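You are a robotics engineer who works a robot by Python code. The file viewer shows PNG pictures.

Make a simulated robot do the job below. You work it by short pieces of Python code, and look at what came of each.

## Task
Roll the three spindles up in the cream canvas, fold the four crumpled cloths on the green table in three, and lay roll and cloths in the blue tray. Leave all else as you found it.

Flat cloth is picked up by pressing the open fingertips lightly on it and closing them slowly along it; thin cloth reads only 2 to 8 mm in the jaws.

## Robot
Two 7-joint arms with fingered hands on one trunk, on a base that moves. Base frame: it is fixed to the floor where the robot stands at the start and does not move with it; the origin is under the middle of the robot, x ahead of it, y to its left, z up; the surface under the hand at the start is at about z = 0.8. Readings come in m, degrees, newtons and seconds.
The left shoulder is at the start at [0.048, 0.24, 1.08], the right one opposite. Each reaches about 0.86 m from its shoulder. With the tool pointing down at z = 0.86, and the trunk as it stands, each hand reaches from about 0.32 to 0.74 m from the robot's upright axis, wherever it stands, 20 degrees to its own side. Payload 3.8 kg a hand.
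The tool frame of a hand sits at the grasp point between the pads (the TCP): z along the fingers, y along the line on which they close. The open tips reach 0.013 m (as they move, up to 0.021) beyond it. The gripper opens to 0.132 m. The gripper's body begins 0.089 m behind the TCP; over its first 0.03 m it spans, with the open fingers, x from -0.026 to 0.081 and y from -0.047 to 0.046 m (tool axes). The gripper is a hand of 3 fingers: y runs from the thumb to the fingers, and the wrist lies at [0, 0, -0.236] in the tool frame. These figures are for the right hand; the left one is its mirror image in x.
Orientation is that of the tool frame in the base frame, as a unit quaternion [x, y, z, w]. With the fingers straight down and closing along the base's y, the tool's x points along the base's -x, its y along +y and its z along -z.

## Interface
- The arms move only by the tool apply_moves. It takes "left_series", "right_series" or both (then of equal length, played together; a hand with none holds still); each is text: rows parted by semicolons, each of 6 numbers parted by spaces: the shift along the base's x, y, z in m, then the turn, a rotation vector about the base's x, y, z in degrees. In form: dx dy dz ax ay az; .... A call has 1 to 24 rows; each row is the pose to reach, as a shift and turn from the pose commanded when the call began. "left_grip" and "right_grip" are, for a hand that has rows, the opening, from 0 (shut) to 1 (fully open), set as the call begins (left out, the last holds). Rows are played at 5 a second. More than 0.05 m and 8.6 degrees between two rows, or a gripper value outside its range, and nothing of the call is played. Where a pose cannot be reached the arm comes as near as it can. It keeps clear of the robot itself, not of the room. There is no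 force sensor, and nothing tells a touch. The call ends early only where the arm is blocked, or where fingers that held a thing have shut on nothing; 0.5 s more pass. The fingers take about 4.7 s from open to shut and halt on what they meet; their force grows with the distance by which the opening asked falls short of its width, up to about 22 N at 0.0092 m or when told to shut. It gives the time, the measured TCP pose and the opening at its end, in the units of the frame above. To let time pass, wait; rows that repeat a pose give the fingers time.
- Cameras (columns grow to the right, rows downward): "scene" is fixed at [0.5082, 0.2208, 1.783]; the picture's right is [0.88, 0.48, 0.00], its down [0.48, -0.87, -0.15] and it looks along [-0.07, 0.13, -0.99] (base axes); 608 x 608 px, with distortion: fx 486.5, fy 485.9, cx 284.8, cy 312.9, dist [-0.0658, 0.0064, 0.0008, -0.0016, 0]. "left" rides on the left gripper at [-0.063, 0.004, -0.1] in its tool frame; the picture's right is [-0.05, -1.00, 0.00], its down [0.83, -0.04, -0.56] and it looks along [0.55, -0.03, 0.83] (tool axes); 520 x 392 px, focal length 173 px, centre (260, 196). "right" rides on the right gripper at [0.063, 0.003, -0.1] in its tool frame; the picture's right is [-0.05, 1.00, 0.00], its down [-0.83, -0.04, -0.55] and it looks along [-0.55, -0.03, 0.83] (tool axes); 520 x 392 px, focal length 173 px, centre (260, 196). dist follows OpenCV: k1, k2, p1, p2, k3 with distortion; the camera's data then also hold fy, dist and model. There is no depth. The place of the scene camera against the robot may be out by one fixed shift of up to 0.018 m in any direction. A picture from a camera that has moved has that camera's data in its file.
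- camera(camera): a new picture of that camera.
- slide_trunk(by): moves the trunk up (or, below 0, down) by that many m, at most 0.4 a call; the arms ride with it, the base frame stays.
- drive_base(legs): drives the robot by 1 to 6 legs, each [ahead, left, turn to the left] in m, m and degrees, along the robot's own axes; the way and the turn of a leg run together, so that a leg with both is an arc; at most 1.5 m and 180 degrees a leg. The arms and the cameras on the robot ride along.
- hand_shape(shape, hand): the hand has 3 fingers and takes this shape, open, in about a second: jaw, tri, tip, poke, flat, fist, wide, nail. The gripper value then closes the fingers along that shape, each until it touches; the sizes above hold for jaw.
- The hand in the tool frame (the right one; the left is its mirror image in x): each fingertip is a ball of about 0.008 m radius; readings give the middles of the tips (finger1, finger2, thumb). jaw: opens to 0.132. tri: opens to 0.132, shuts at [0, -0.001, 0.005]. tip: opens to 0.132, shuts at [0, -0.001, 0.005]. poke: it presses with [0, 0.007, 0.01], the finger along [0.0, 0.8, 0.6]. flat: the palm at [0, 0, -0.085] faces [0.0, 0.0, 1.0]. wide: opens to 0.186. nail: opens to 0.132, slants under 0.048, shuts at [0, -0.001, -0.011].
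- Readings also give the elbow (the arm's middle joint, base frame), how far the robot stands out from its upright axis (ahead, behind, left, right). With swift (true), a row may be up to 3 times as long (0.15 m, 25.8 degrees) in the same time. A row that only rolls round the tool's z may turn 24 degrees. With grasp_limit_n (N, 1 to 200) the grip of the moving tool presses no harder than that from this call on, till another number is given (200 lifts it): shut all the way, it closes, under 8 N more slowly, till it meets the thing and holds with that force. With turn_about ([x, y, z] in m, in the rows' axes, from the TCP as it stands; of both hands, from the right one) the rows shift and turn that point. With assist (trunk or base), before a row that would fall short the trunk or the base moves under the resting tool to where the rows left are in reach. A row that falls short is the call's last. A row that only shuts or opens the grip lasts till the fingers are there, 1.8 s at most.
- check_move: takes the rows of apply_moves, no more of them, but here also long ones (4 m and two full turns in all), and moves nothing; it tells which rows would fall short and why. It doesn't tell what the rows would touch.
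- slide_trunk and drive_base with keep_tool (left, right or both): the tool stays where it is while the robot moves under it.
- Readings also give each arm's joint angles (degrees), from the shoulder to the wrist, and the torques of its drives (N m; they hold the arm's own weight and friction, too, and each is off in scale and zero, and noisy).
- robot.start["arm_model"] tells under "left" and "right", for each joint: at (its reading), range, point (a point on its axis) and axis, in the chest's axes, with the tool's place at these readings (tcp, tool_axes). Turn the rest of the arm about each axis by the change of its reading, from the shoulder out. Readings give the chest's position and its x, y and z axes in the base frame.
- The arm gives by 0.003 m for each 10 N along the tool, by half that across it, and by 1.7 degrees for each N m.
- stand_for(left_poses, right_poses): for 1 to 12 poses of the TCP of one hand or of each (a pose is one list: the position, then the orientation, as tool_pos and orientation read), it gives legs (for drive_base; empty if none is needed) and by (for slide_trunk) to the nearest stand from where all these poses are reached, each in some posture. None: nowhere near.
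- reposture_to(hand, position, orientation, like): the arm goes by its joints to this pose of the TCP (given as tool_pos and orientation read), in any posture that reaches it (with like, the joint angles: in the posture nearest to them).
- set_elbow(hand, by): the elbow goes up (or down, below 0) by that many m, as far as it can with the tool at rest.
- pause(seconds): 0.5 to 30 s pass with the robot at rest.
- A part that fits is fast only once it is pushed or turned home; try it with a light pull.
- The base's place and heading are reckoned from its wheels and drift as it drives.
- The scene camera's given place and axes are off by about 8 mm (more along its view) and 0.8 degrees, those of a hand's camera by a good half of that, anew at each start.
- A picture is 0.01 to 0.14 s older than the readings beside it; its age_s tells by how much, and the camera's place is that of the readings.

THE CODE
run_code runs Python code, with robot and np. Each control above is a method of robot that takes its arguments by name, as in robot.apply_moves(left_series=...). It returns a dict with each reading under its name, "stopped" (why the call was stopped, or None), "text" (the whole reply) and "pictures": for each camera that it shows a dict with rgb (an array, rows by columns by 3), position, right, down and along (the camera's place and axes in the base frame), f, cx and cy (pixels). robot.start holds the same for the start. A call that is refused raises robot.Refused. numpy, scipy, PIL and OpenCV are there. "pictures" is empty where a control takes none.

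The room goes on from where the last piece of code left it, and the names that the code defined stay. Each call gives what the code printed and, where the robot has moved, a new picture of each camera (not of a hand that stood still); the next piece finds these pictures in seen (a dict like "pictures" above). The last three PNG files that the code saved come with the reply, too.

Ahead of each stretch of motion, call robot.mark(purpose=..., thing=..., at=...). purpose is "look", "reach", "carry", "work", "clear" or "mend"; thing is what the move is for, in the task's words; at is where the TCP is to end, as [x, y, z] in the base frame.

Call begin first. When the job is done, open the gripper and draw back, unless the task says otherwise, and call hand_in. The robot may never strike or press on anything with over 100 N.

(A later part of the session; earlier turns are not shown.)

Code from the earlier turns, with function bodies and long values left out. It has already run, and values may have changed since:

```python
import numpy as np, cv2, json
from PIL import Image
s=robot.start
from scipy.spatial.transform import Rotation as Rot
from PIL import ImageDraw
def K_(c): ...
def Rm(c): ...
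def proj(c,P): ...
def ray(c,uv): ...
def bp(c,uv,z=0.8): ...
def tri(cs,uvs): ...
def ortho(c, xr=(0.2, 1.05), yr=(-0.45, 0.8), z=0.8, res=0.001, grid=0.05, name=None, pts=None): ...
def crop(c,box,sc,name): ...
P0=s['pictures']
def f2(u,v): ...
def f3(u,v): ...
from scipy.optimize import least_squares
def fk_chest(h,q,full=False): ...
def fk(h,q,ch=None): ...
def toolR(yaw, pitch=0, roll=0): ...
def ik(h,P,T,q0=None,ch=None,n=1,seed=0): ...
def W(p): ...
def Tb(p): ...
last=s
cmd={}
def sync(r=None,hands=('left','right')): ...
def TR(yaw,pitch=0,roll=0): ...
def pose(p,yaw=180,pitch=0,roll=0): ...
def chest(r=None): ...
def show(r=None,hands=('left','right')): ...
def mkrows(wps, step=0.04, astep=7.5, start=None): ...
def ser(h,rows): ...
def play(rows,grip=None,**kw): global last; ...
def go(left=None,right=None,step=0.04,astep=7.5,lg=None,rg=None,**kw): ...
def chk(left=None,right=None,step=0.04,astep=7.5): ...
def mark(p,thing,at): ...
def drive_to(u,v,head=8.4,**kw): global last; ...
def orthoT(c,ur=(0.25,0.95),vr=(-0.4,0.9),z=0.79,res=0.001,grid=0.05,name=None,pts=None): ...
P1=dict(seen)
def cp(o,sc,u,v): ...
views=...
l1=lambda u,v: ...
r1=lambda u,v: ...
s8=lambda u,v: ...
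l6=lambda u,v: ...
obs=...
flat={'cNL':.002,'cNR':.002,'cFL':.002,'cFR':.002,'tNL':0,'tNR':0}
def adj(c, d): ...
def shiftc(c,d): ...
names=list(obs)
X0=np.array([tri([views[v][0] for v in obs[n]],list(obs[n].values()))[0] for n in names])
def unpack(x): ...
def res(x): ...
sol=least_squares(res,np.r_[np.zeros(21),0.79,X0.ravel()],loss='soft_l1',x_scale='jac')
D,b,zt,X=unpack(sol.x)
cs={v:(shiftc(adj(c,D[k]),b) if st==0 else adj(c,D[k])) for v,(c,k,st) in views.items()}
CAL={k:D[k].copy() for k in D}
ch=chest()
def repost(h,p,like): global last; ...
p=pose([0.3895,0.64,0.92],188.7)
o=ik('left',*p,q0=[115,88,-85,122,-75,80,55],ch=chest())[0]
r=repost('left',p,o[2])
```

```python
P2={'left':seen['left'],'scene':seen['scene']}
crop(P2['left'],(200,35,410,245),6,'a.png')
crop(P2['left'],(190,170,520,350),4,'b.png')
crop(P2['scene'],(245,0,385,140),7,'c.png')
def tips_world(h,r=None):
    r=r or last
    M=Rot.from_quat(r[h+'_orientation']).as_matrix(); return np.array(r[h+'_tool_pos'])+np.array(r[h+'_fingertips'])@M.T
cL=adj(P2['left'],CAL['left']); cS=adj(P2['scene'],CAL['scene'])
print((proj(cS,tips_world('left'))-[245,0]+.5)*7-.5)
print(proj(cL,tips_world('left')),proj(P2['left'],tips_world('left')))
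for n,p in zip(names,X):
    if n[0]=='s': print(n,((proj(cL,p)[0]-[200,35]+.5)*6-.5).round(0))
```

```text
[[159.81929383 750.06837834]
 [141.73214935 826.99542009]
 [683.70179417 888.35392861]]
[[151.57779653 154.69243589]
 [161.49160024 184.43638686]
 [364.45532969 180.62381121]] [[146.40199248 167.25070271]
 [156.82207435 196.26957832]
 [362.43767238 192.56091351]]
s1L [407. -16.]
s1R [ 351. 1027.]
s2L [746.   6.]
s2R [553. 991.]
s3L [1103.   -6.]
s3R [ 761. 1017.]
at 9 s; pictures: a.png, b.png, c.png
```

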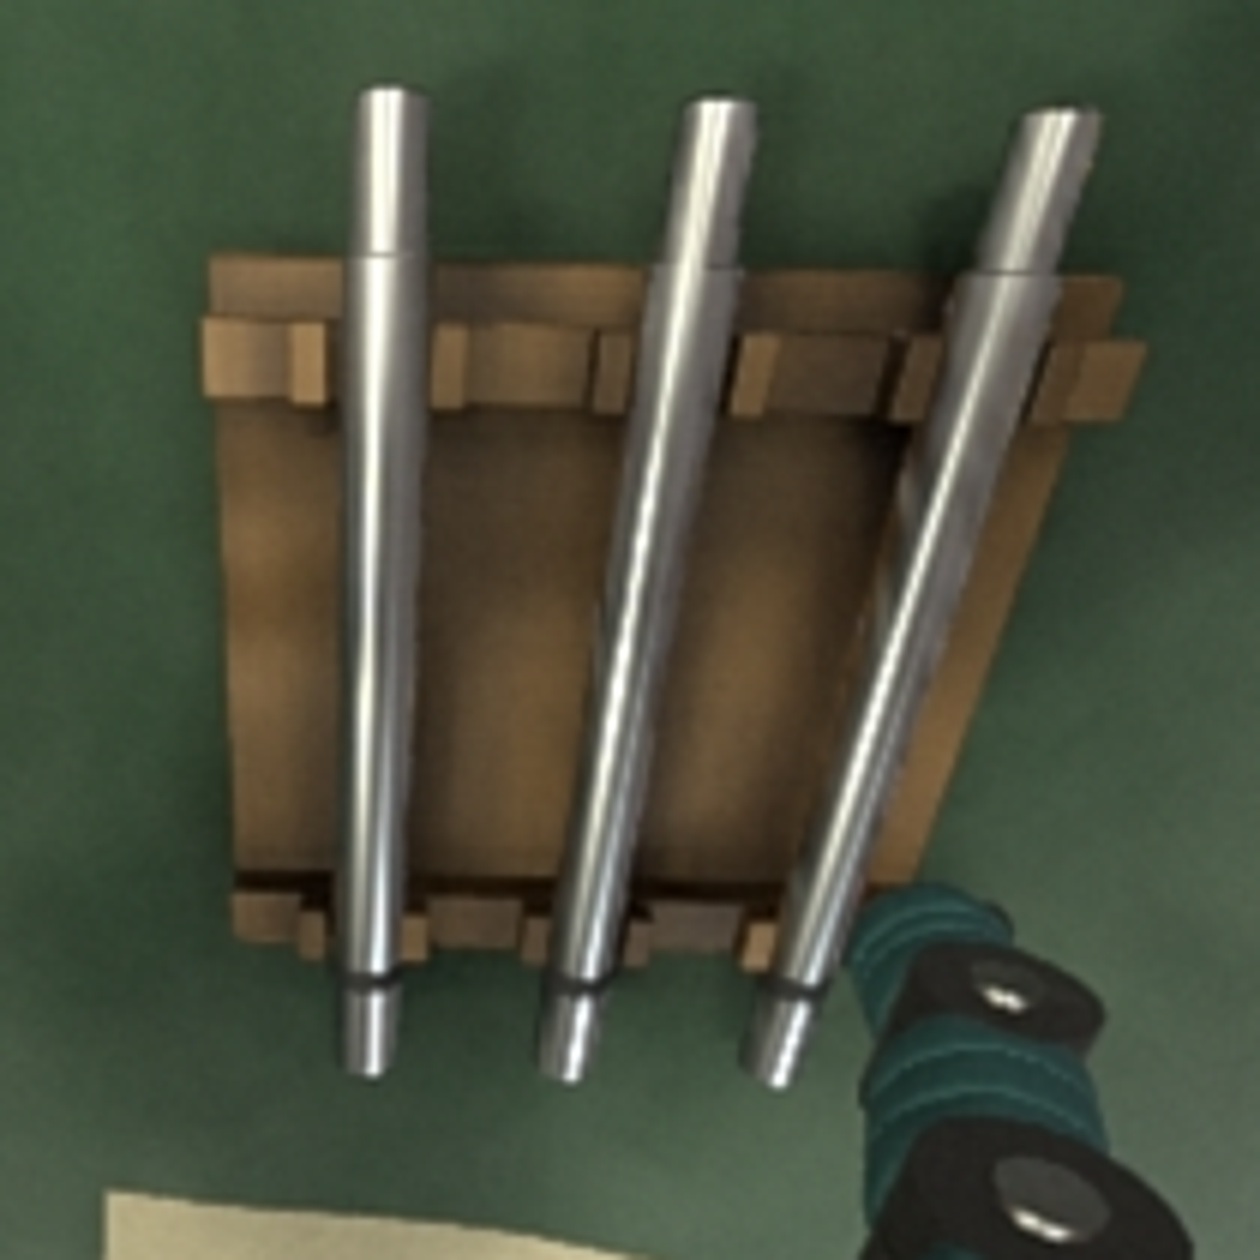

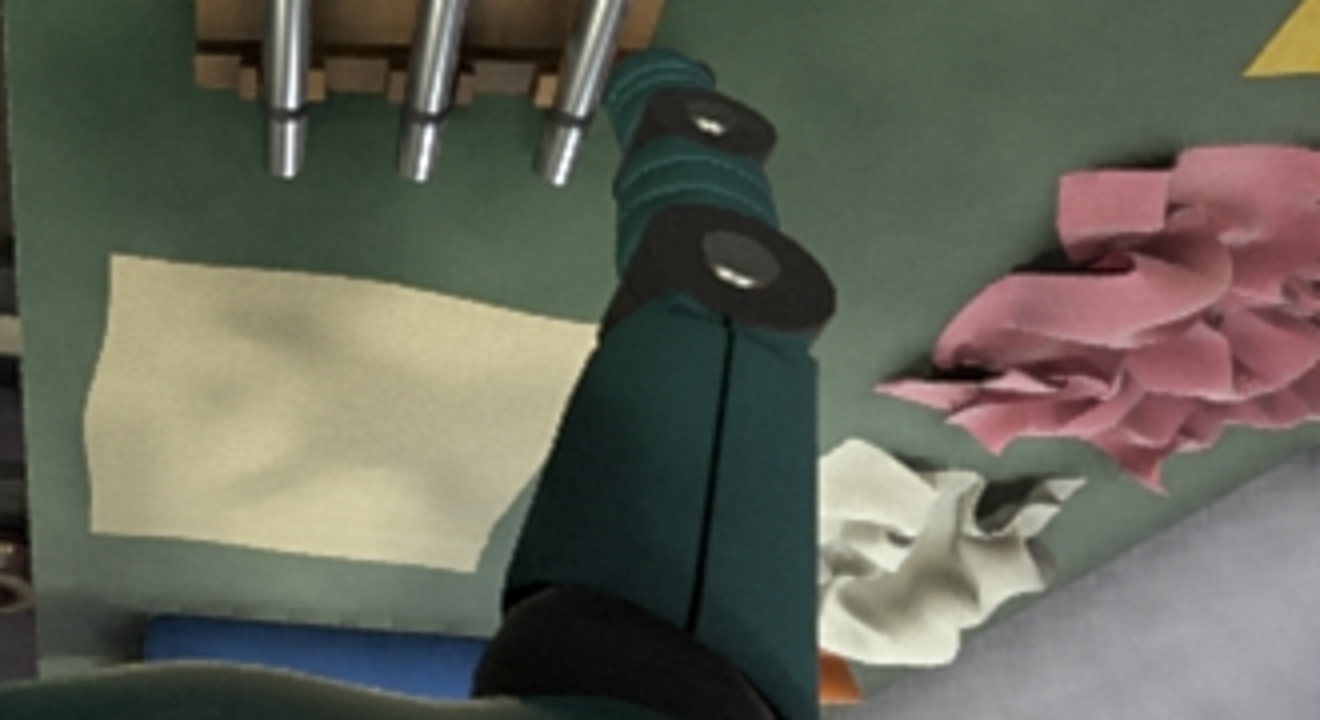

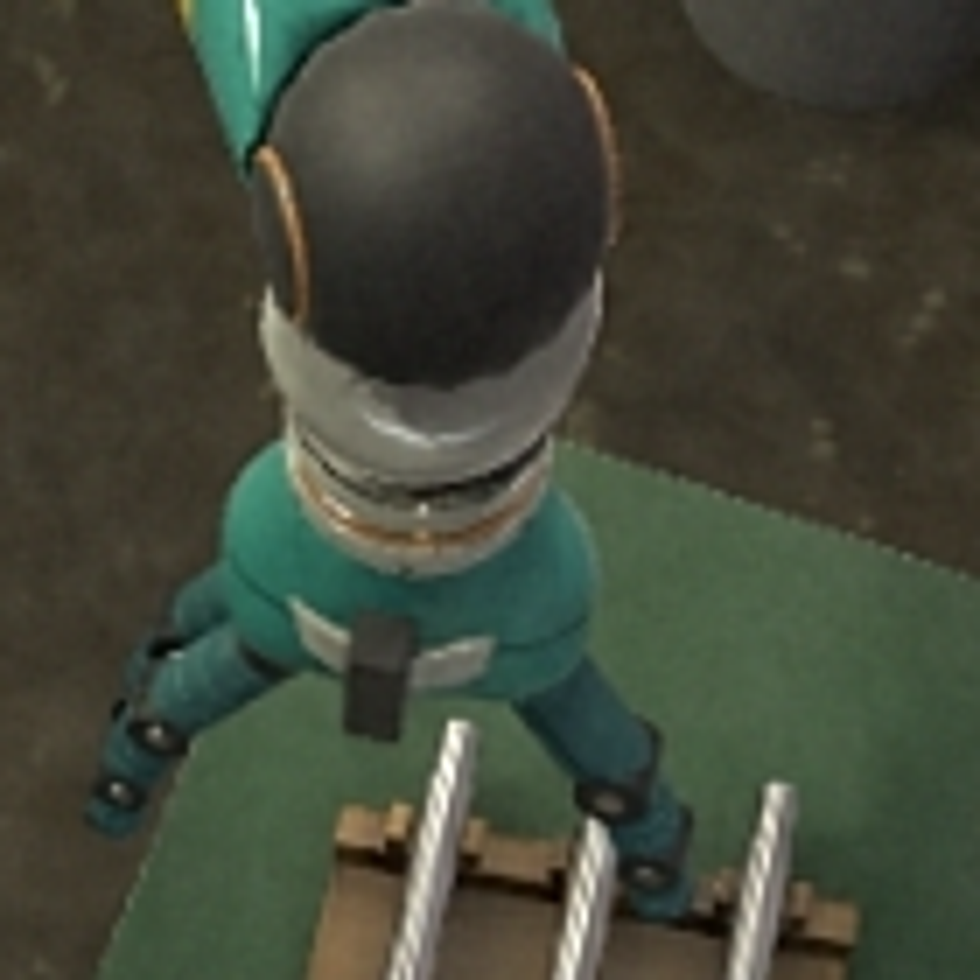

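```python
views['L2']=(P2['left'],'left',1)
a6=lambda u,v:cp((200,35),6,u,v); b4=lambda u,v:cp((190,170),4,u,v)
obs['s1L']['L2']=a6(393,97);obs['s2L']['L2']=a6(722,107);obs['s3L']['L2']=a6(1062,117)
obs['s1R']['L2']=a6(366,1062);obs['s2R']['L2']=a6(563,1068);obs['s3R']['L2']=a6(769,1072)
obs['cNL']['L2']=b4(111,254);obs['cNR']['L2']=b4(91,531);obs['cFR']['L2']=b4(476,573)
obs['pNR']['L2']=b4(873,388);obs['pNL']['L2']=b4(1060,173)
tipobs={'left':(P0['left'],tips_world('left',s),[(146.0,171.3),(155.7,198.3),(355.5,195.3)]),
        'right':(P0['right'],tips_world('right',s),[f3(1146,490),f3(1108,585),f3(442,574)])}
sobs=[('L2',tips_world('left')[1],cp((245,0),7,112,812)),('L2',tips_world('left')[2],cp((245,0),7,662,893))]
names=list(obs); hv=[v for v in views if v!='S']
X0=np.array([tri([views[v][0] for v in obs[n]],list(obs[n].values()))[0] for n in names])
def unpack(x):
    E=x[22:22+6*len(hv)].reshape(-1,6)
    return {'scene':x[0:6],'left':x[6:12],'right':x[12:18]},x[18:21],x[21],dict(zip(hv,E)),x[22+6*len(hv):].reshape(-1,3)
def wshift(c,e):
    c2=dict(c); c2['position']=c['position']+e[:3]; M=Rot.from_rotvec(e[3:]).as_matrix()
    for k in('right','down','along'): c2[k]=M@c[k]
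    return c2
def cams(D,b,E):
    cs={}
    for v,(c,k,st) in views.items():
        c=adj(c,D[k])
        if v in E: c=wshift(c,E[v])
        cs[v]=shiftc(c,b) if st==0 else c
    return cs
def res(x):
    D,b,zt,E,X=unpack(x); out=[]; cs=cams(D,b,E)
    for n,p in zip(names,X):
        sg=0.5 if n[0] in 'ct' else 1.0
        for v,uv in obs[n].items(): out+=list((proj(cs[v],p)[0]-uv)/sg)
        if n in flat: out.append((p[2]-zt-flat[n])/0.001)
    Xd=dict(zip(names,X))
    for k in('s1R','s2L','s2R','s3L','s3R'): out.append((Xd[k][2]-Xd['s1L'][2])/0.001)
    for k,(c,T,uv) in tipobs.items(): out+=list(((proj(adj(c,D[k]),T)-np.array(uv))/2.5).ravel())
    for v,T,uv in sobs: out+=list((proj(cs['S'],T+E[v][:3])[0]-uv)/1.0)
    out+=list(D['scene'][:3]/0.012)+list(D['scene'][3:]/np.radians(.6))
    for k in('left','right'): out+=list(D[k][:3]/0.003)+list(D[k][3:]/np.radians(.4))
    for v in hv: out+=list(E[v][:3]/0.002)+list(E[v][3:]/np.radians(.25))
    out+=[b[0]/.006,b[1]/.006,b[2]/np.radians(.5)]
    return np.array(out)
sol=least_squares(res,np.r_[np.zeros(21),0.79,np.zeros(6*len(hv)),X0.ravel()],loss='soft_l1',x_scale='jac')
D,b,zt,E,X=unpack(sol.x); cs=cams(D,b,E)
for k in D: print(k,(D[k][:3]*1000).round(1),np.degrees(D[k][3:]).round(2))
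for k in E: print(k,(Tb(E[k][:3])*1000).round(1),np.degrees(E[k][3:]).round(2))
print('drift',b.round(4),'table z',zt)
for n,p in zip(names,X): print(n,Tb(p).round(4),{v:(proj(cs[v],p)[0]-uv).round(1).tolist() for v,uv in obs[n].items()})
for k,(c,T,uv) in tipobs.items(): print(k,(proj(adj(c,D[k]),T)-np.array(uv)).round(1).tolist())
for v,T,uv in sobs: print(proj(cs['S'],T+E[v][:3])[0]-uv)
```

```text
scene [ 7.3 -8.5 24.2] [ 0.11 -0.18  0.06]
left [ 5.6 -0.1 -2.2] [ 0.03 -0.67  0.19]
right [ 0.9  1.6 10.2] [-0.42 -0.36 -0.01]
L0 [-1.1  1.3  0.3] [ 0.12  0.12 -0.03]
R0 [ 1.  -1.   0.9] [-0.12 -0.07 -0.08]
L1 [-1.5  0.8 -0.3] [-0.    0.16  0.12]
R1 [ 2.4 -0.  -1.5] [-0.02 -0.09 -0.  ]
L2 [-0.5 -1.7  0.8] [ 0.2   0.04 -1.11]
drift [-0.0008  0.0016  0.0051] table z 0.7980943771410262
cNL [0.345  0.4651 0.7999] {'S': [0.5, -0.4], 'L0': [0.2, 0.1], 'L1': [0.2, 0.1], 'R1': [-0.1, -0.2], 'L2': [0.1, -0.1]}
cNR [0.3421 0.2063 0.7999] {'S': [-0.0, 0.5], 'L0': [-0.2, 0.2], 'R0': [0.0, 0.1], 'R1': [0.1, 0.1], 'L2': [-0.1, 0.2]}
cFL [0.6065 0.459  0.8007] {'S': [0.3, -0.1], 'R1': [-0.2, -0.5]}
cFR [0.6054 0.2005 0.8004] {'S': [0.1, 0.2], 'R1': [0.2, 0.2], 'L2': [-0.5, -0.3]}
tNL [0.3013 0.8498 0.7978] {'S': [-0.9, 0.0], 'L0': [-0.5, -0.6], 'L1': [0.1, 0.1]}
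tNR [ 0.3057 -0.3231  0.798 ] {'S': [0.1, -0.1], 'R0': [-0.1, 0.0]}
wNL [0.7607 0.395  0.7976] {'S': [-0.1, 0.3], 'R1': [0.4, 0.0]}
pNL [0.7279 0.5821 0.7988] {'S': [-1.4, 0.8], 'R1': [0.0, 0.2], 'L2': [0.5, -0.3]}
pNR [0.7404 0.4396 0.8008] {'S': [0.1, 0.1], 'R1': [0.2, 0.5], 'L2': [-0.3, -0.2]}
oNR [ 0.7729 -0.0406  0.8029] {'S': [0.0, -0.0], 'R0': [-0.0, 0.0]}
s1L [0.3817 0.7253 0.8302] {'S': [0.4, 0.3], 'L0': [0.1, 0.7], 'L1': [0.0, 0.2], 'L2': [0.4, -0.0]}
s1R [0.4088 0.5493 0.8305] {'S': [-0.2, -0.9], 'L0': [0.6, -1.0], 'L1': [-0.9, -0.3], 'L2': [-0.2, 1.2]}
s2L [0.4282 0.7323 0.8303] {'S': [0.2, 0.5], 'L0': [0.2, 0.9], 'L1': [-0.3, -0.2], 'L2': [0.2, 0.1]}
s2R [0.4548 0.5577 0.8301] {'S': [-0.6, -0.2], 'L0': [-0.2, -0.4], 'L2': [-0.2, 0.1]}
s3L [0.4769 0.74   0.8302] {'S': [0.0, 0.1], 'L0': [0.4, 1.0], 'R1': [-0.3, 1.3], 'L2': [0.4, -0.1]}
s3R [0.5037 0.5645 0.8298] {'S': [-0.5, 0.3], 'L0': [-0.7, 0.0], 'L2': [-0.2, 0.4]}
yNL [0.3916 0.0938 0.8437] {'S': [-0.3, -1.0], 'R0': [-0.2, -0.2], 'L0': [0.2, -0.5]}
yNR [ 0.3995 -0.2908  0.8441] {'S': [-0.2, 0.1], 'R0': [0.1, 0.1]}
yFL [0.6753 0.0998 0.8422] {'S': [-0.0, -0.1], 'R0': [-0.1, 0.0]}
left [[-0.2, -1.1], [0.6, -0.2], [1.7, -1.7]]
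right [[-0.4, -0.1], [1.5, -0.4], [0.1, -0.8]]
[0.6847768  0.36973112]
[ 0.65025918 -2.380892  ]
at 9 s; pictures: none, as the robot has not moved
```

```python
CAL={k:D[k].copy() for k in D}; ZT=0.798
SP=[(0.396,0.638),(0.442,0.6455),(0.491,0.653)]; SY=189.6
def C(k,pics=None): return adj((pics or seen)[k],CAL[k])
pl=pose([*SP[0],0.866],SY); pr=pose([0.39,0.15,0.90],180)
mark('reach','spindles',W([*SP[0],0.831]))
r=go(left=[pl],right=[pr],astep=6,lg=0.29,rg=0.3); show()
```

```text
t 12.8 stopped None base [-0.0794, 0.3235, 8.3] chest [-0.0388, 0.3274, 1.0739]
left uvz [0.3959 0.6384 0.8658] err mm [-0.1  0.4 -0.2] deg [0.2 0.  0.1] open 0.0374 q [99.2, 94.6, -70.3, 122.8, -81.8, 82.8, 61.9]
   tips [[-0.0126, 0.0273, 0.0051], [0.0127, 0.027, 0.0051], [0.0002, -0.0278, 0.0039]] tq [8.28, 4.62, 5.82, -0.28, -0.09, -0.08, 0.07]
right uvz [0.3895 0.1501 0.8997] err mm [-0.5  0.1 -0.3] deg [ 0.1  0.1 -0.1] open 0.0389 q [143.6, 75.1, -111.6, 124.3, -71.1, 69.4, 69.5]
   tips [[0.012, 0.0276, 0.0051], [-0.0115, 0.0281, 0.0049], [0.0001, -0.0292, 0.0043]] tq [9.84, -1.33, 5.88, -3.22, -0.21, 0.15, -0.04]
at 13 s; pictures: scene, right, left
```

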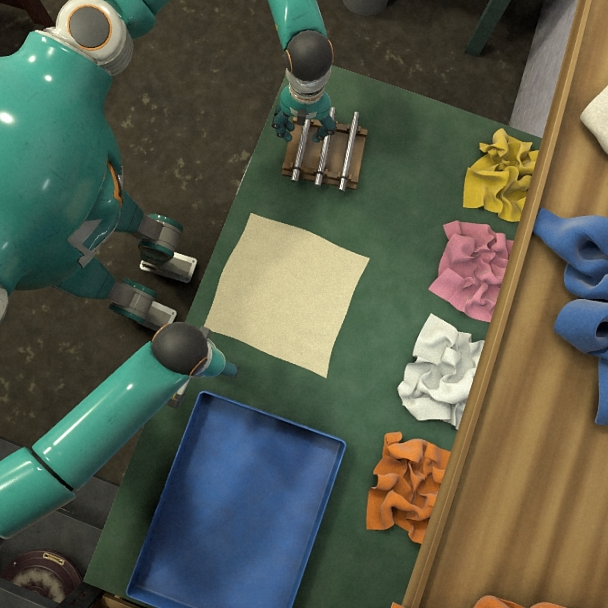

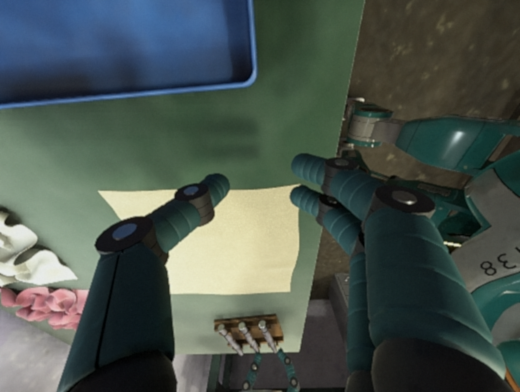

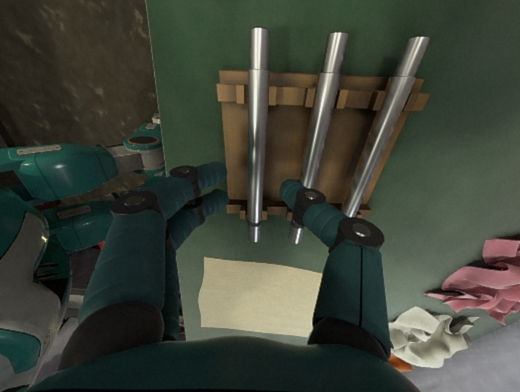

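```python
P3=dict(seen); cL3=C('left'); cL2=C('left',P2)
def overlay(c,pts,name,box=None,sc=4,lines=()):
    box=box or (0,0,c['rgb'].shape[1],c['rgb'].shape[0])
    I=Image.fromarray(c['rgb']).crop(box); I=I.resize((I.size[0]*sc,I.size[1]*sc),Image.BICUBIC); d=ImageDraw.Draw(I)
    f=lambda P:(proj(c,P)-box[:2]+.5)*sc-.5
    if len(pts):
        for u,v in f(pts): d.ellipse([u-4,v-4,u+4,v+4],outline=(255,0,0),width=2)
    for l in lines: d.line([tuple(x) for x in f(l)],fill=(255,0,255),width=1)
    I.save(name)
def axis(c,yaw,z,L=0.089): 
    d=np.array([-np.sin(np.radians(yaw)),np.cos(np.radians(yaw)),0]); p=np.array([*c,z]); return [W(p-L*d),W(p+L*d)]
overlay(cL3,tips_world('left'),'a.png',(160,10,450,260),5,lines=[axis(c,9.6,0.829) for c in SP])
```

```text
at 13 s; pictures: a.png
```

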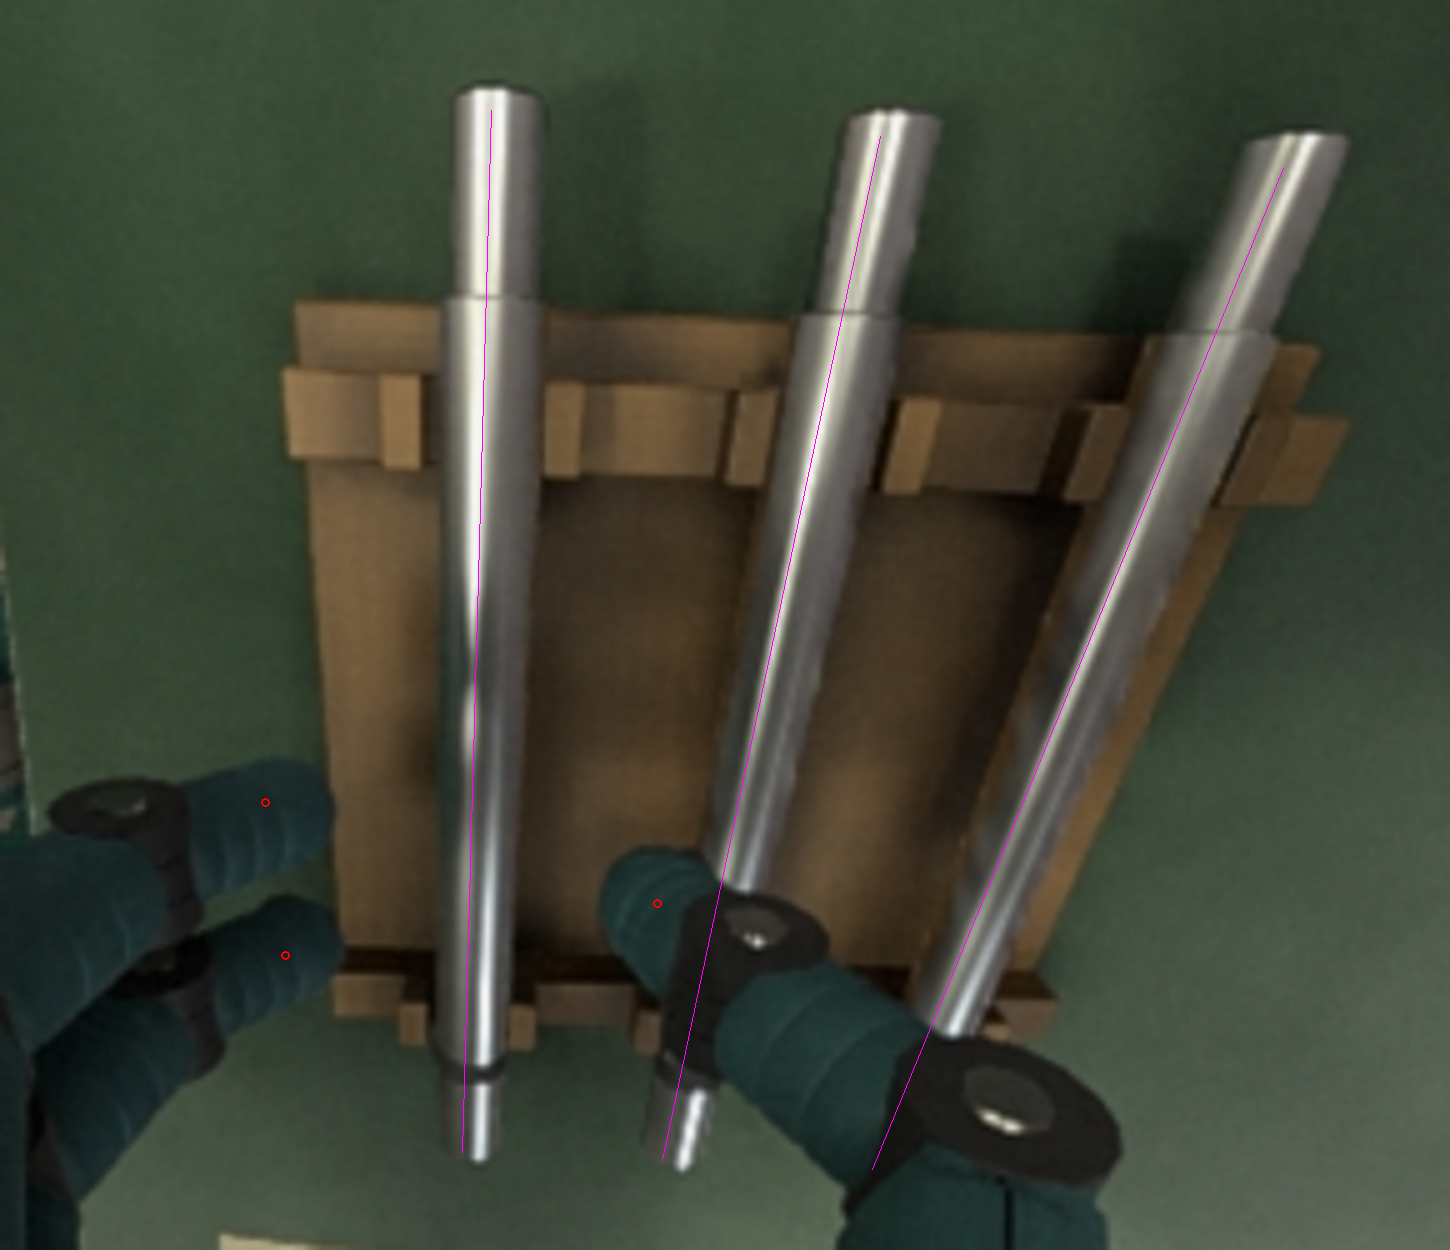

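```python
def hold(hs,n): return {h:[cmd[h]]*n for h in hs}
mark('reach','spindles',W([*SP[0],0.831]))
go(left=[pose([*SP[0],0.831],SY)],step=0.012,lg=0.205); show(hands=['left'])
r=play(hold(['left'],1),{'left':0},grasp_limit_n=14); show(hands=['left'])
```

```text
t 13.9 stopped None base [-0.0794, 0.3235, 8.3] chest [-0.0389, 0.3276, 1.0742]
left uvz [0.3956 0.6384 0.8304] err mm [-0.4  0.4 -0.6] deg [-0.1 -0.1 -0. ] open 0.0248 q [97.1, 93.5, -74.6, 123.1, -85.9, 77.6, 62.4]
   tips [[-0.0119, 0.0191, 0.0049], [0.0119, 0.019, 0.0056], [-0.0002, -0.0184, 0.0034]] tq [8.94, 5.96, 6.1, -0.17, 0.02, -0.03, 0.08]
t 15.4 stopped None base [-0.0794, 0.3235, 8.3] chest [-0.0388, 0.3276, 1.0742]
left uvz [0.3956 0.6385 0.8303] err mm [-0.4  0.5 -0.7] deg [-0.1 -0.1 -0. ] open 0.0115 q [97.1, 93.5, -74.6, 123.1, -85.9, 77.5, 62.4]
   tips [[-0.0123, 0.0118, 0.0044], [0.0117, 0.0122, 0.0051], [-0.0007, -0.0132, 0.004]] tq [9.41, 5.12, 6.34, -0.41, -0.01, -0.02, 0.09]
at 15 s; pictures: scene, left
```

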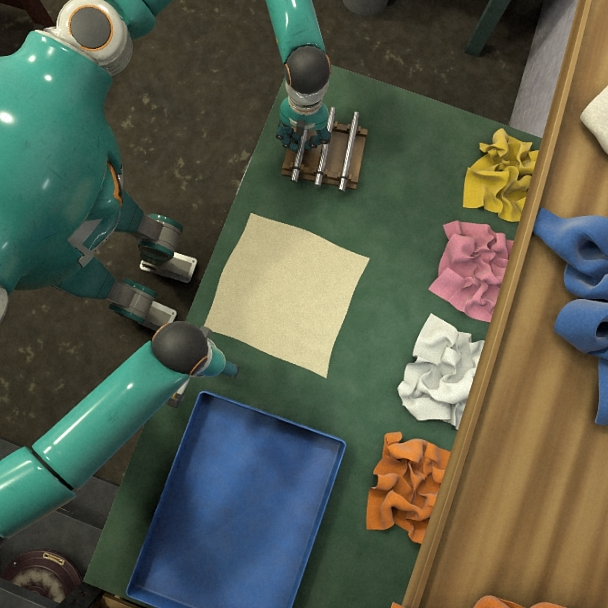

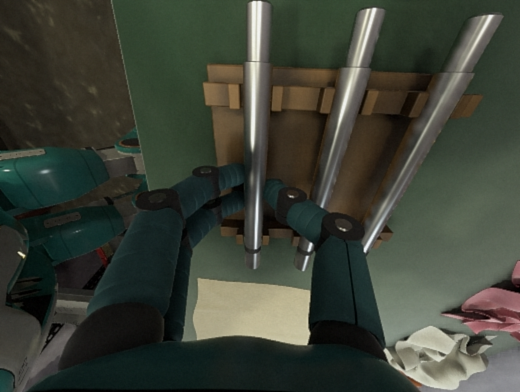

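```python
VC=0.3345
UA,UB,UC=0.409,0.446,0.483
mark('carry','spindles',W([UC,VC,0.814]))
r=go(left=[pose([*SP[0],0.856],SY),pose([0.412,0.58,0.878],188),pose([UC-0.008,VC+0.04,0.86],181),pose([UC,VC,0.83],180),pose([UC,VC,0.818],180)],step=[0.013,0.03,0.04,0.025,0.008]); show()
for k in('left','right'): seen[k]=last['pictures'].get(k) or robot.camera(camera=k)['pictures'][k]
overlay(C('right'),tips_world('left'),'a.png',(160,220,360,370),6)
```

```text
t 18.4 stopped None base [-0.0794, 0.3235, 8.3] chest [-0.0393, 0.3277, 1.0763]
left uvz [0.4827 0.3342 0.8177] err mm [-0.3 -0.3 -0.3] deg [-0.1  0.1  0.1] open 0.0111 q [111.0, 37.8, -77.6, 88.2, -90.4, 85.7, 74.6]
   tips [[-0.0123, 0.0118, 0.0044], [0.0117, 0.0122, 0.0051], [-0.0007, -0.0132, 0.004]] tq [17.38, 4.08, 7.13, 0.23, -0.03, -0.02, 0.03]
right uvz [0.3898 0.1508 0.8998] err mm [-0.2  0.8 -0.2] deg [-0.  -0.  -0.3] open 0.0389 q [143.2, 74.7, -111.7, 124.2, -71.4, 69.1, 69.8]
   tips [[0.012, 0.0276, 0.0051], [-0.0115, 0.0281, 0.0049], [0.0001, -0.0292, 0.0043]] tq [9.78, -0.64, 5.76, -2.72, -0.18, 0.02, -0.09]
at 18 s; pictures: scene, left, a.png
```

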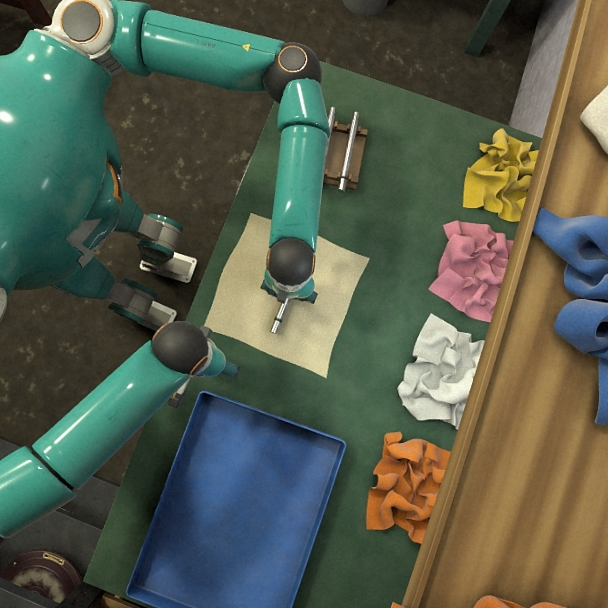

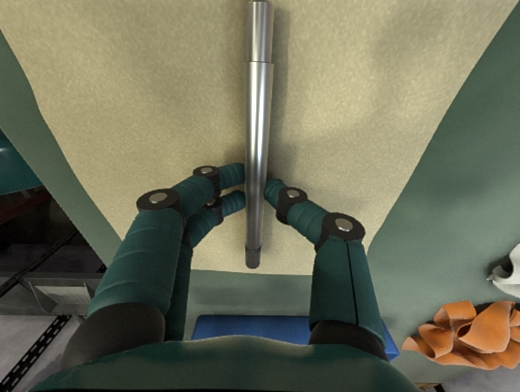

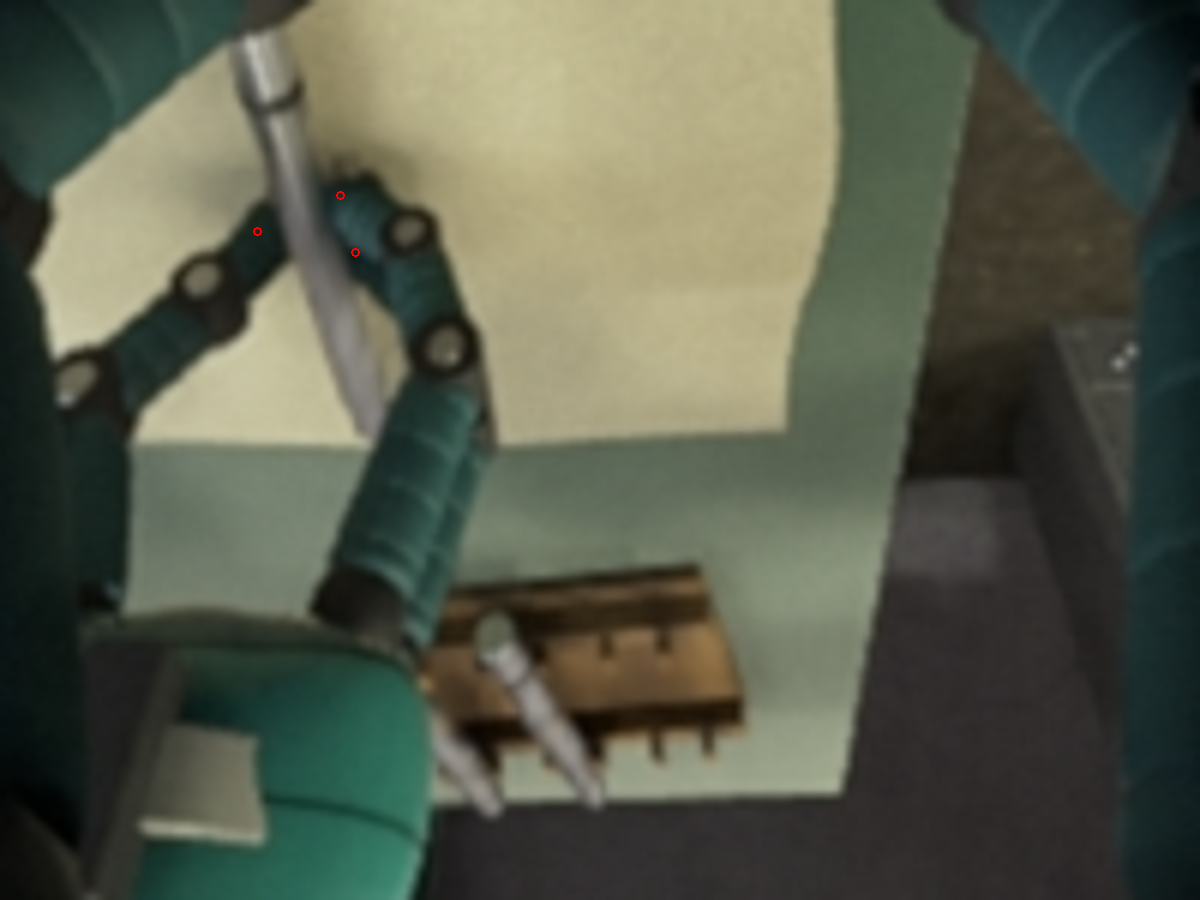

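```python
def jac(h,r=None):
    r=r or last; q=np.array(r[h+'_joint angles'],float); ch=chest(r); P,T,_=fk(h,q,ch); J=np.zeros((3,7))
    for i in range(7):
        d=q.copy(); d[i]+=0.1; J[:,i]=(fk(h,d,ch)[0]-P)/np.radians(0.1)
    return J
def dF(h,r0,r1=None):
    r1=r1 or last; J=jac(h,r1); dt=np.array(r1[h+'_joint torques'])-np.array(r0[h+'_joint torques'])
    return Tb(-np.linalg.lstsq(J.T,dt,rcond=None)[0])
def zerr(h): return (last[h+'_tool_pos'][2]-cmd[h][0][2])*1000
r0=last; print(jac('left')[2].round(2))
for z in (0.8145,0.812,0.810,0.808):
    go(left=[pose([UC,VC,z],180)],step=0.005)
    F=dF('left',r0); print(z,'zerr %.1f'%zerr('left'),F.round(1),last['left_joint torques'],last['left_fingertips'],last['time_s'])
    if zerr('left')>0.5 or F[2]>6: break
```

```text
[ 0.46  0.1   0.33  0.    0.   -0.   -0.  ]
0.8145 zerr -0.6 [-0.5  0.8  0.8] [17.29, 3.67, 7.05, -0.03, -0.04, -0.03, 0.03] [[-0.0123, 0.0118, 0.0044], [0.0117, 0.0122, 0.0051], [-0.0007, -0.0132, 0.004]] 19.0
0.812 zerr 1.7 [-0.8  1.3  4.8] [15.45, 3.12, 6.06, -0.1, -0.05, -0.12, 0.02] [[-0.0123, 0.0118, 0.0044], [0.0117, 0.0122, 0.0051], [-0.0007, -0.0132, 0.004]] 19.6
at 20 s; pictures: scene, left
```

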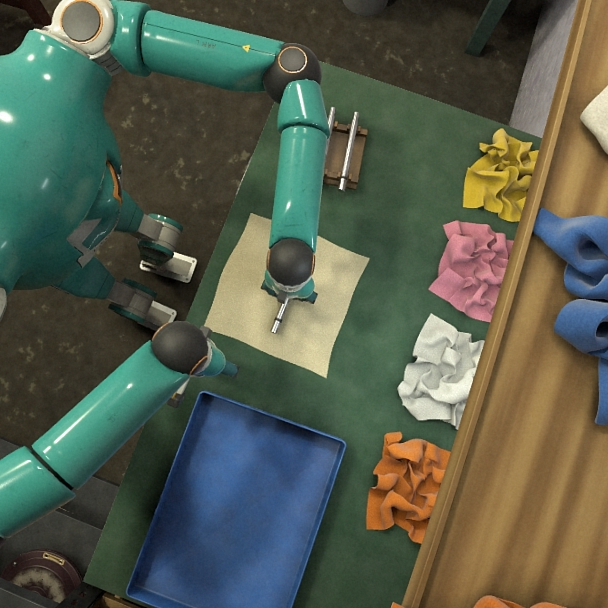

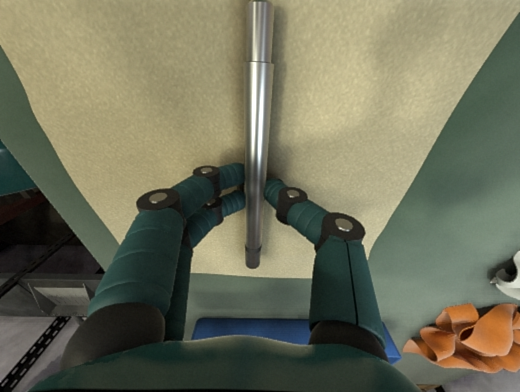

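```python
mark('clear','spindles',W([UC,VC,0.85]))
p=pose([UC,VC,0.8152],180)
play({'left':[p,p,p]},{'left':0.185}); show(hands=['left'])
mark('reach','spindles',W([*SP[1],0.831]))
r=go(left=[pose([UC,VC,0.838],180),pose([UC-0.004,VC+0.05,0.865],181),pose([0.447,0.60,0.878],188),pose([SP[1][0],SP[1][1],0.858],SY)],step=[0.012,0.03,0.045,0.025]); show(hands=['left'])
overlay(C('left',last['pictures']),tips_world('left'),'a.png',(140,0,430,260),4,lines=[axis(c,9.6,0.829) for c in SP[1:]])
```

```text
t 20.7 stopped None base [-0.0794, 0.3235, 8.3] chest [-0.0394, 0.3277, 1.0763]
left uvz [0.483  0.3347 0.8147] err mm [-0.   0.2 -0.5] deg [-0.1  0.1  0.1] open 0.0255 q [110.7, 37.8, -77.7, 88.3, -90.7, 85.4, 74.6]
   tips [[-0.0123, 0.02, 0.0046], [0.0119, 0.0199, 0.0045], [-0.0002, -0.0224, 0.0037]] tq [16.67, 4.35, 6.43, 0.26, -0.01, -0.02, 0.03]
t 23.6 stopped None base [-0.0794, 0.3235, 8.3] chest [-0.0394, 0.3276, 1.0753]
left uvz [0.4415 0.6461 0.8584] err mm [-0.5  0.6  0.4] deg [-0.1 -0.2 -0.3] open 0.0263 q [98.8, 89.2, -71.0, 112.4, -83.2, 83.1, 56.1]
   tips [[-0.0123, 0.02, 0.0046], [0.0119, 0.0199, 0.0045], [-0.0002, -0.0224, 0.0037]] tq [10.79, 5.06, 6.21, -0.44, -0.06, 0.09, 0.1]
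at 24 s; pictures: scene, left, a.png
```

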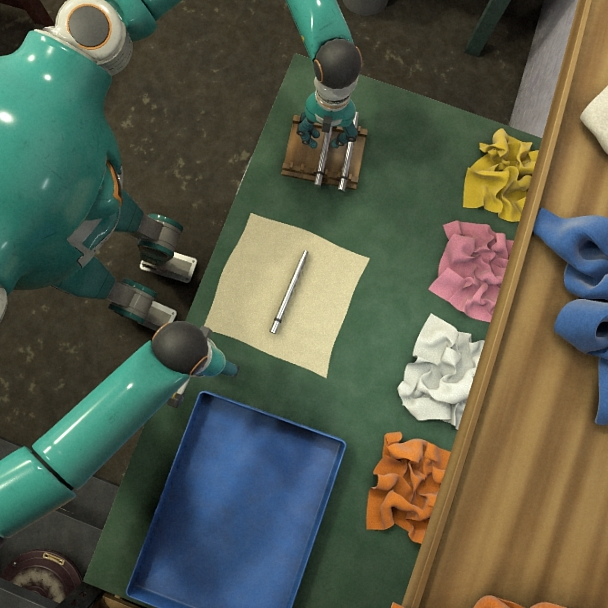

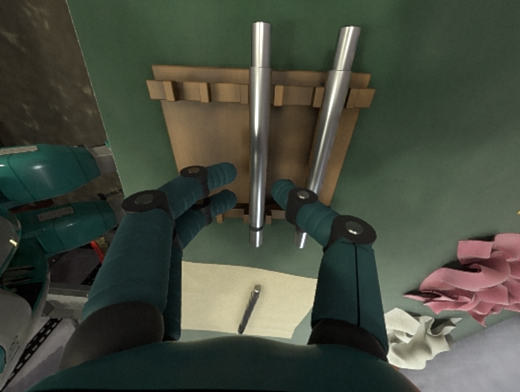

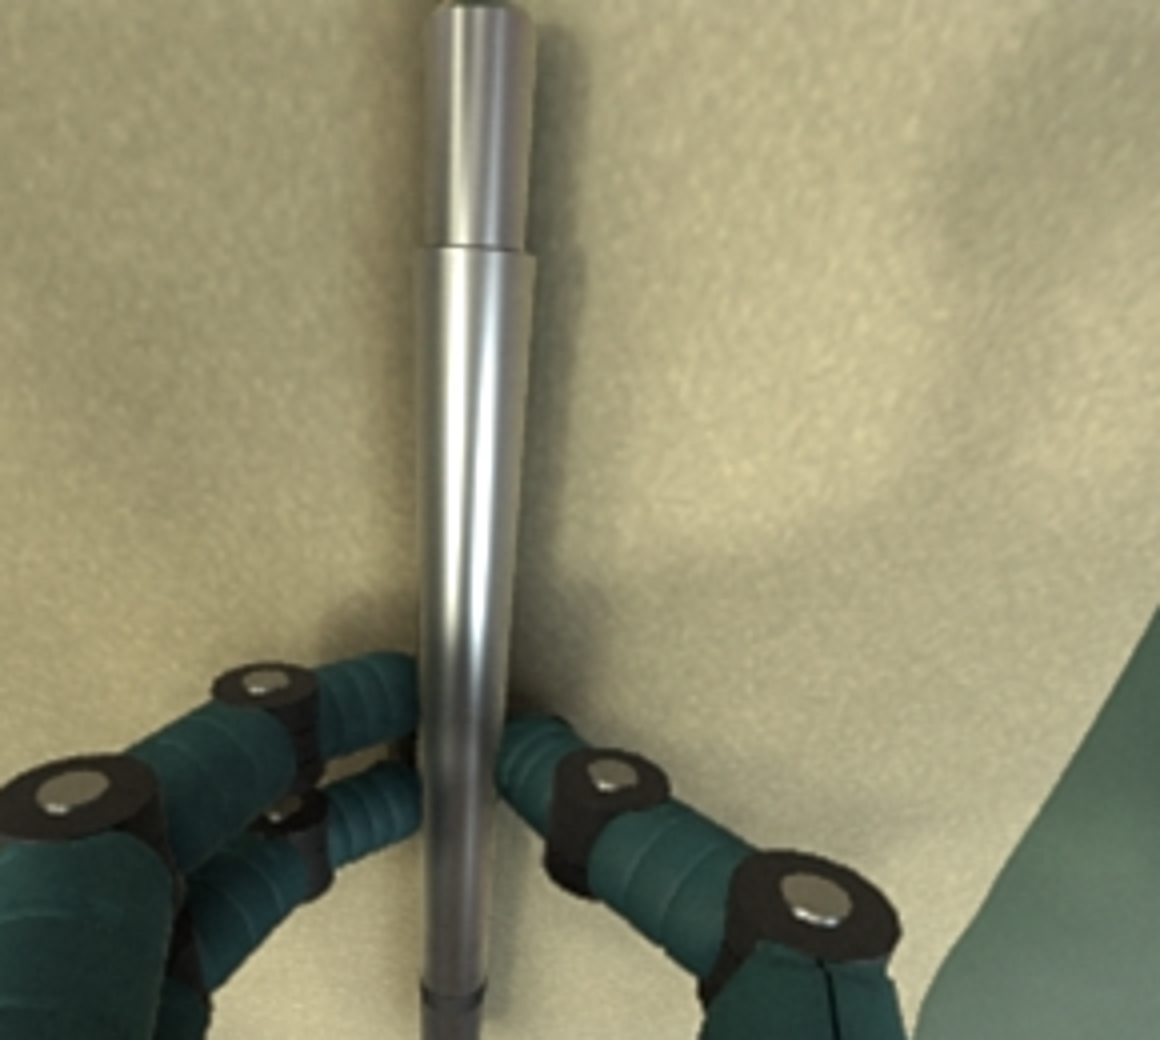

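```python
def snap(k): return adj(robot.camera(camera=k)['pictures'][k],CAL[k])
overlay(snap('left'),tips_world('left'),'a.png',(140,0,430,260),4,lines=[axis(c,9.6,0.829) for c in SP[1:]])
_=orthoT(snap('scene'),(0.3,0.66),(0.15,0.52),z=0.808,res=0.0004,grid=0.02,name='o.png')
```

```text
at 24 s; pictures: a.png, o.png
```

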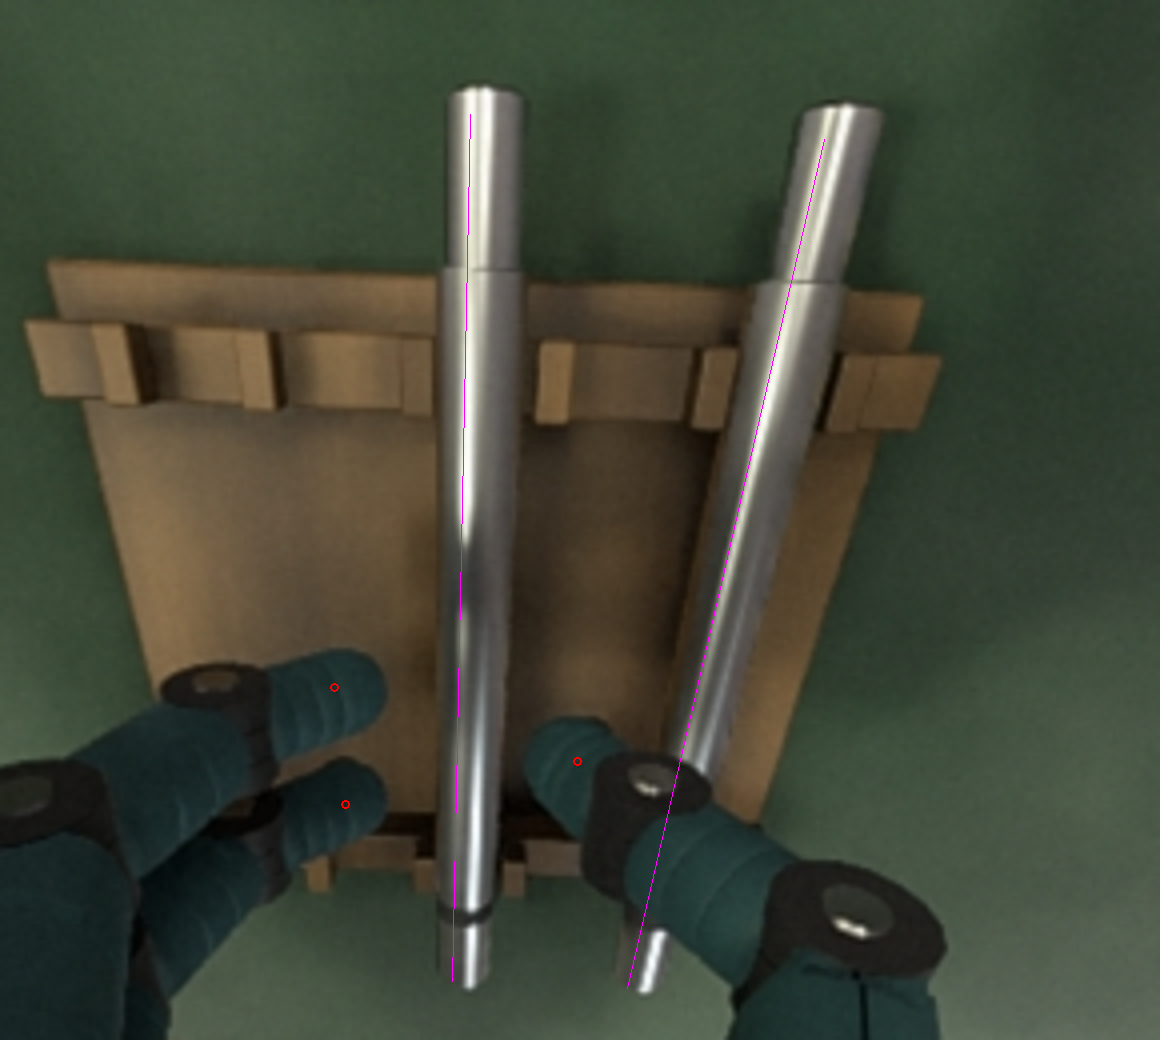

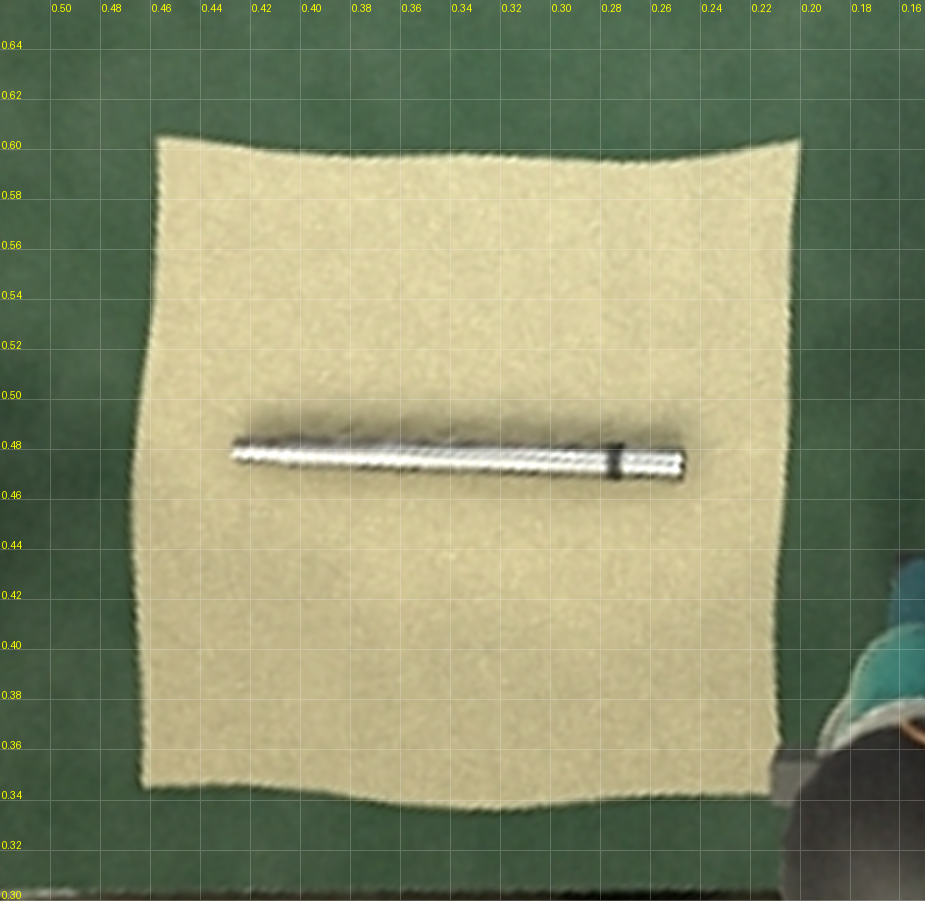

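```python
SP[1]=(0.4438,0.646); SP[2]=(0.4925,0.654)
def fetch(i,U):
    mark('reach','spindles',W([*SP[i],0.832]))
    go(left=[pose([*SP[i],0.8325],SY)],step=0.011)
    play(hold(['left'],1),{'left':0}); print('open',last['left_opening'])
    if not 0.008<last['left_opening']<0.018: return
    mark('carry','spindles',W([U,VC,0.815]))
    go(left=[pose([*SP[i],0.857],SY),pose([SP[i][0]-0.003,0.585,0.878],188),pose([U,VC+0.04,0.862],181),pose([U,VC,0.833],180),pose([U,VC,0.824],180)],step=[0.013,0.03,0.04,0.025,0.01]); show(hands=['left'])
UB=0.442
fetch(1,UB)
c=snap('left'); overlay(c,tips_world('left'),'a.png',(140,0,430,290),4,lines=[axis((0.479,VC),0,0.808),axis((UB,VC),0,0.821)])
```

```text
open 0.0122
t 28.7 stopped None base [-0.0794, 0.3235, 8.3] chest [-0.0387, 0.3277, 1.0733]
left uvz [0.4421 0.3346 0.8241] err mm [0.1 0.1 0.1] deg [-0.2  0.1  0.1] open 0.0115 q [112.1, 40.6, -77.8, 98.7, -89.7, 85.6, 82.6]
   tips [[-0.0124, 0.0125, 0.0045], [0.0125, 0.0125, 0.0049], [0.0004, -0.0154, 0.0031]] tq [17.0, 4.55, 7.6, 0.46, -0.05, -0.08, 0.06]
at 29 s; pictures: scene, left, a.png
```

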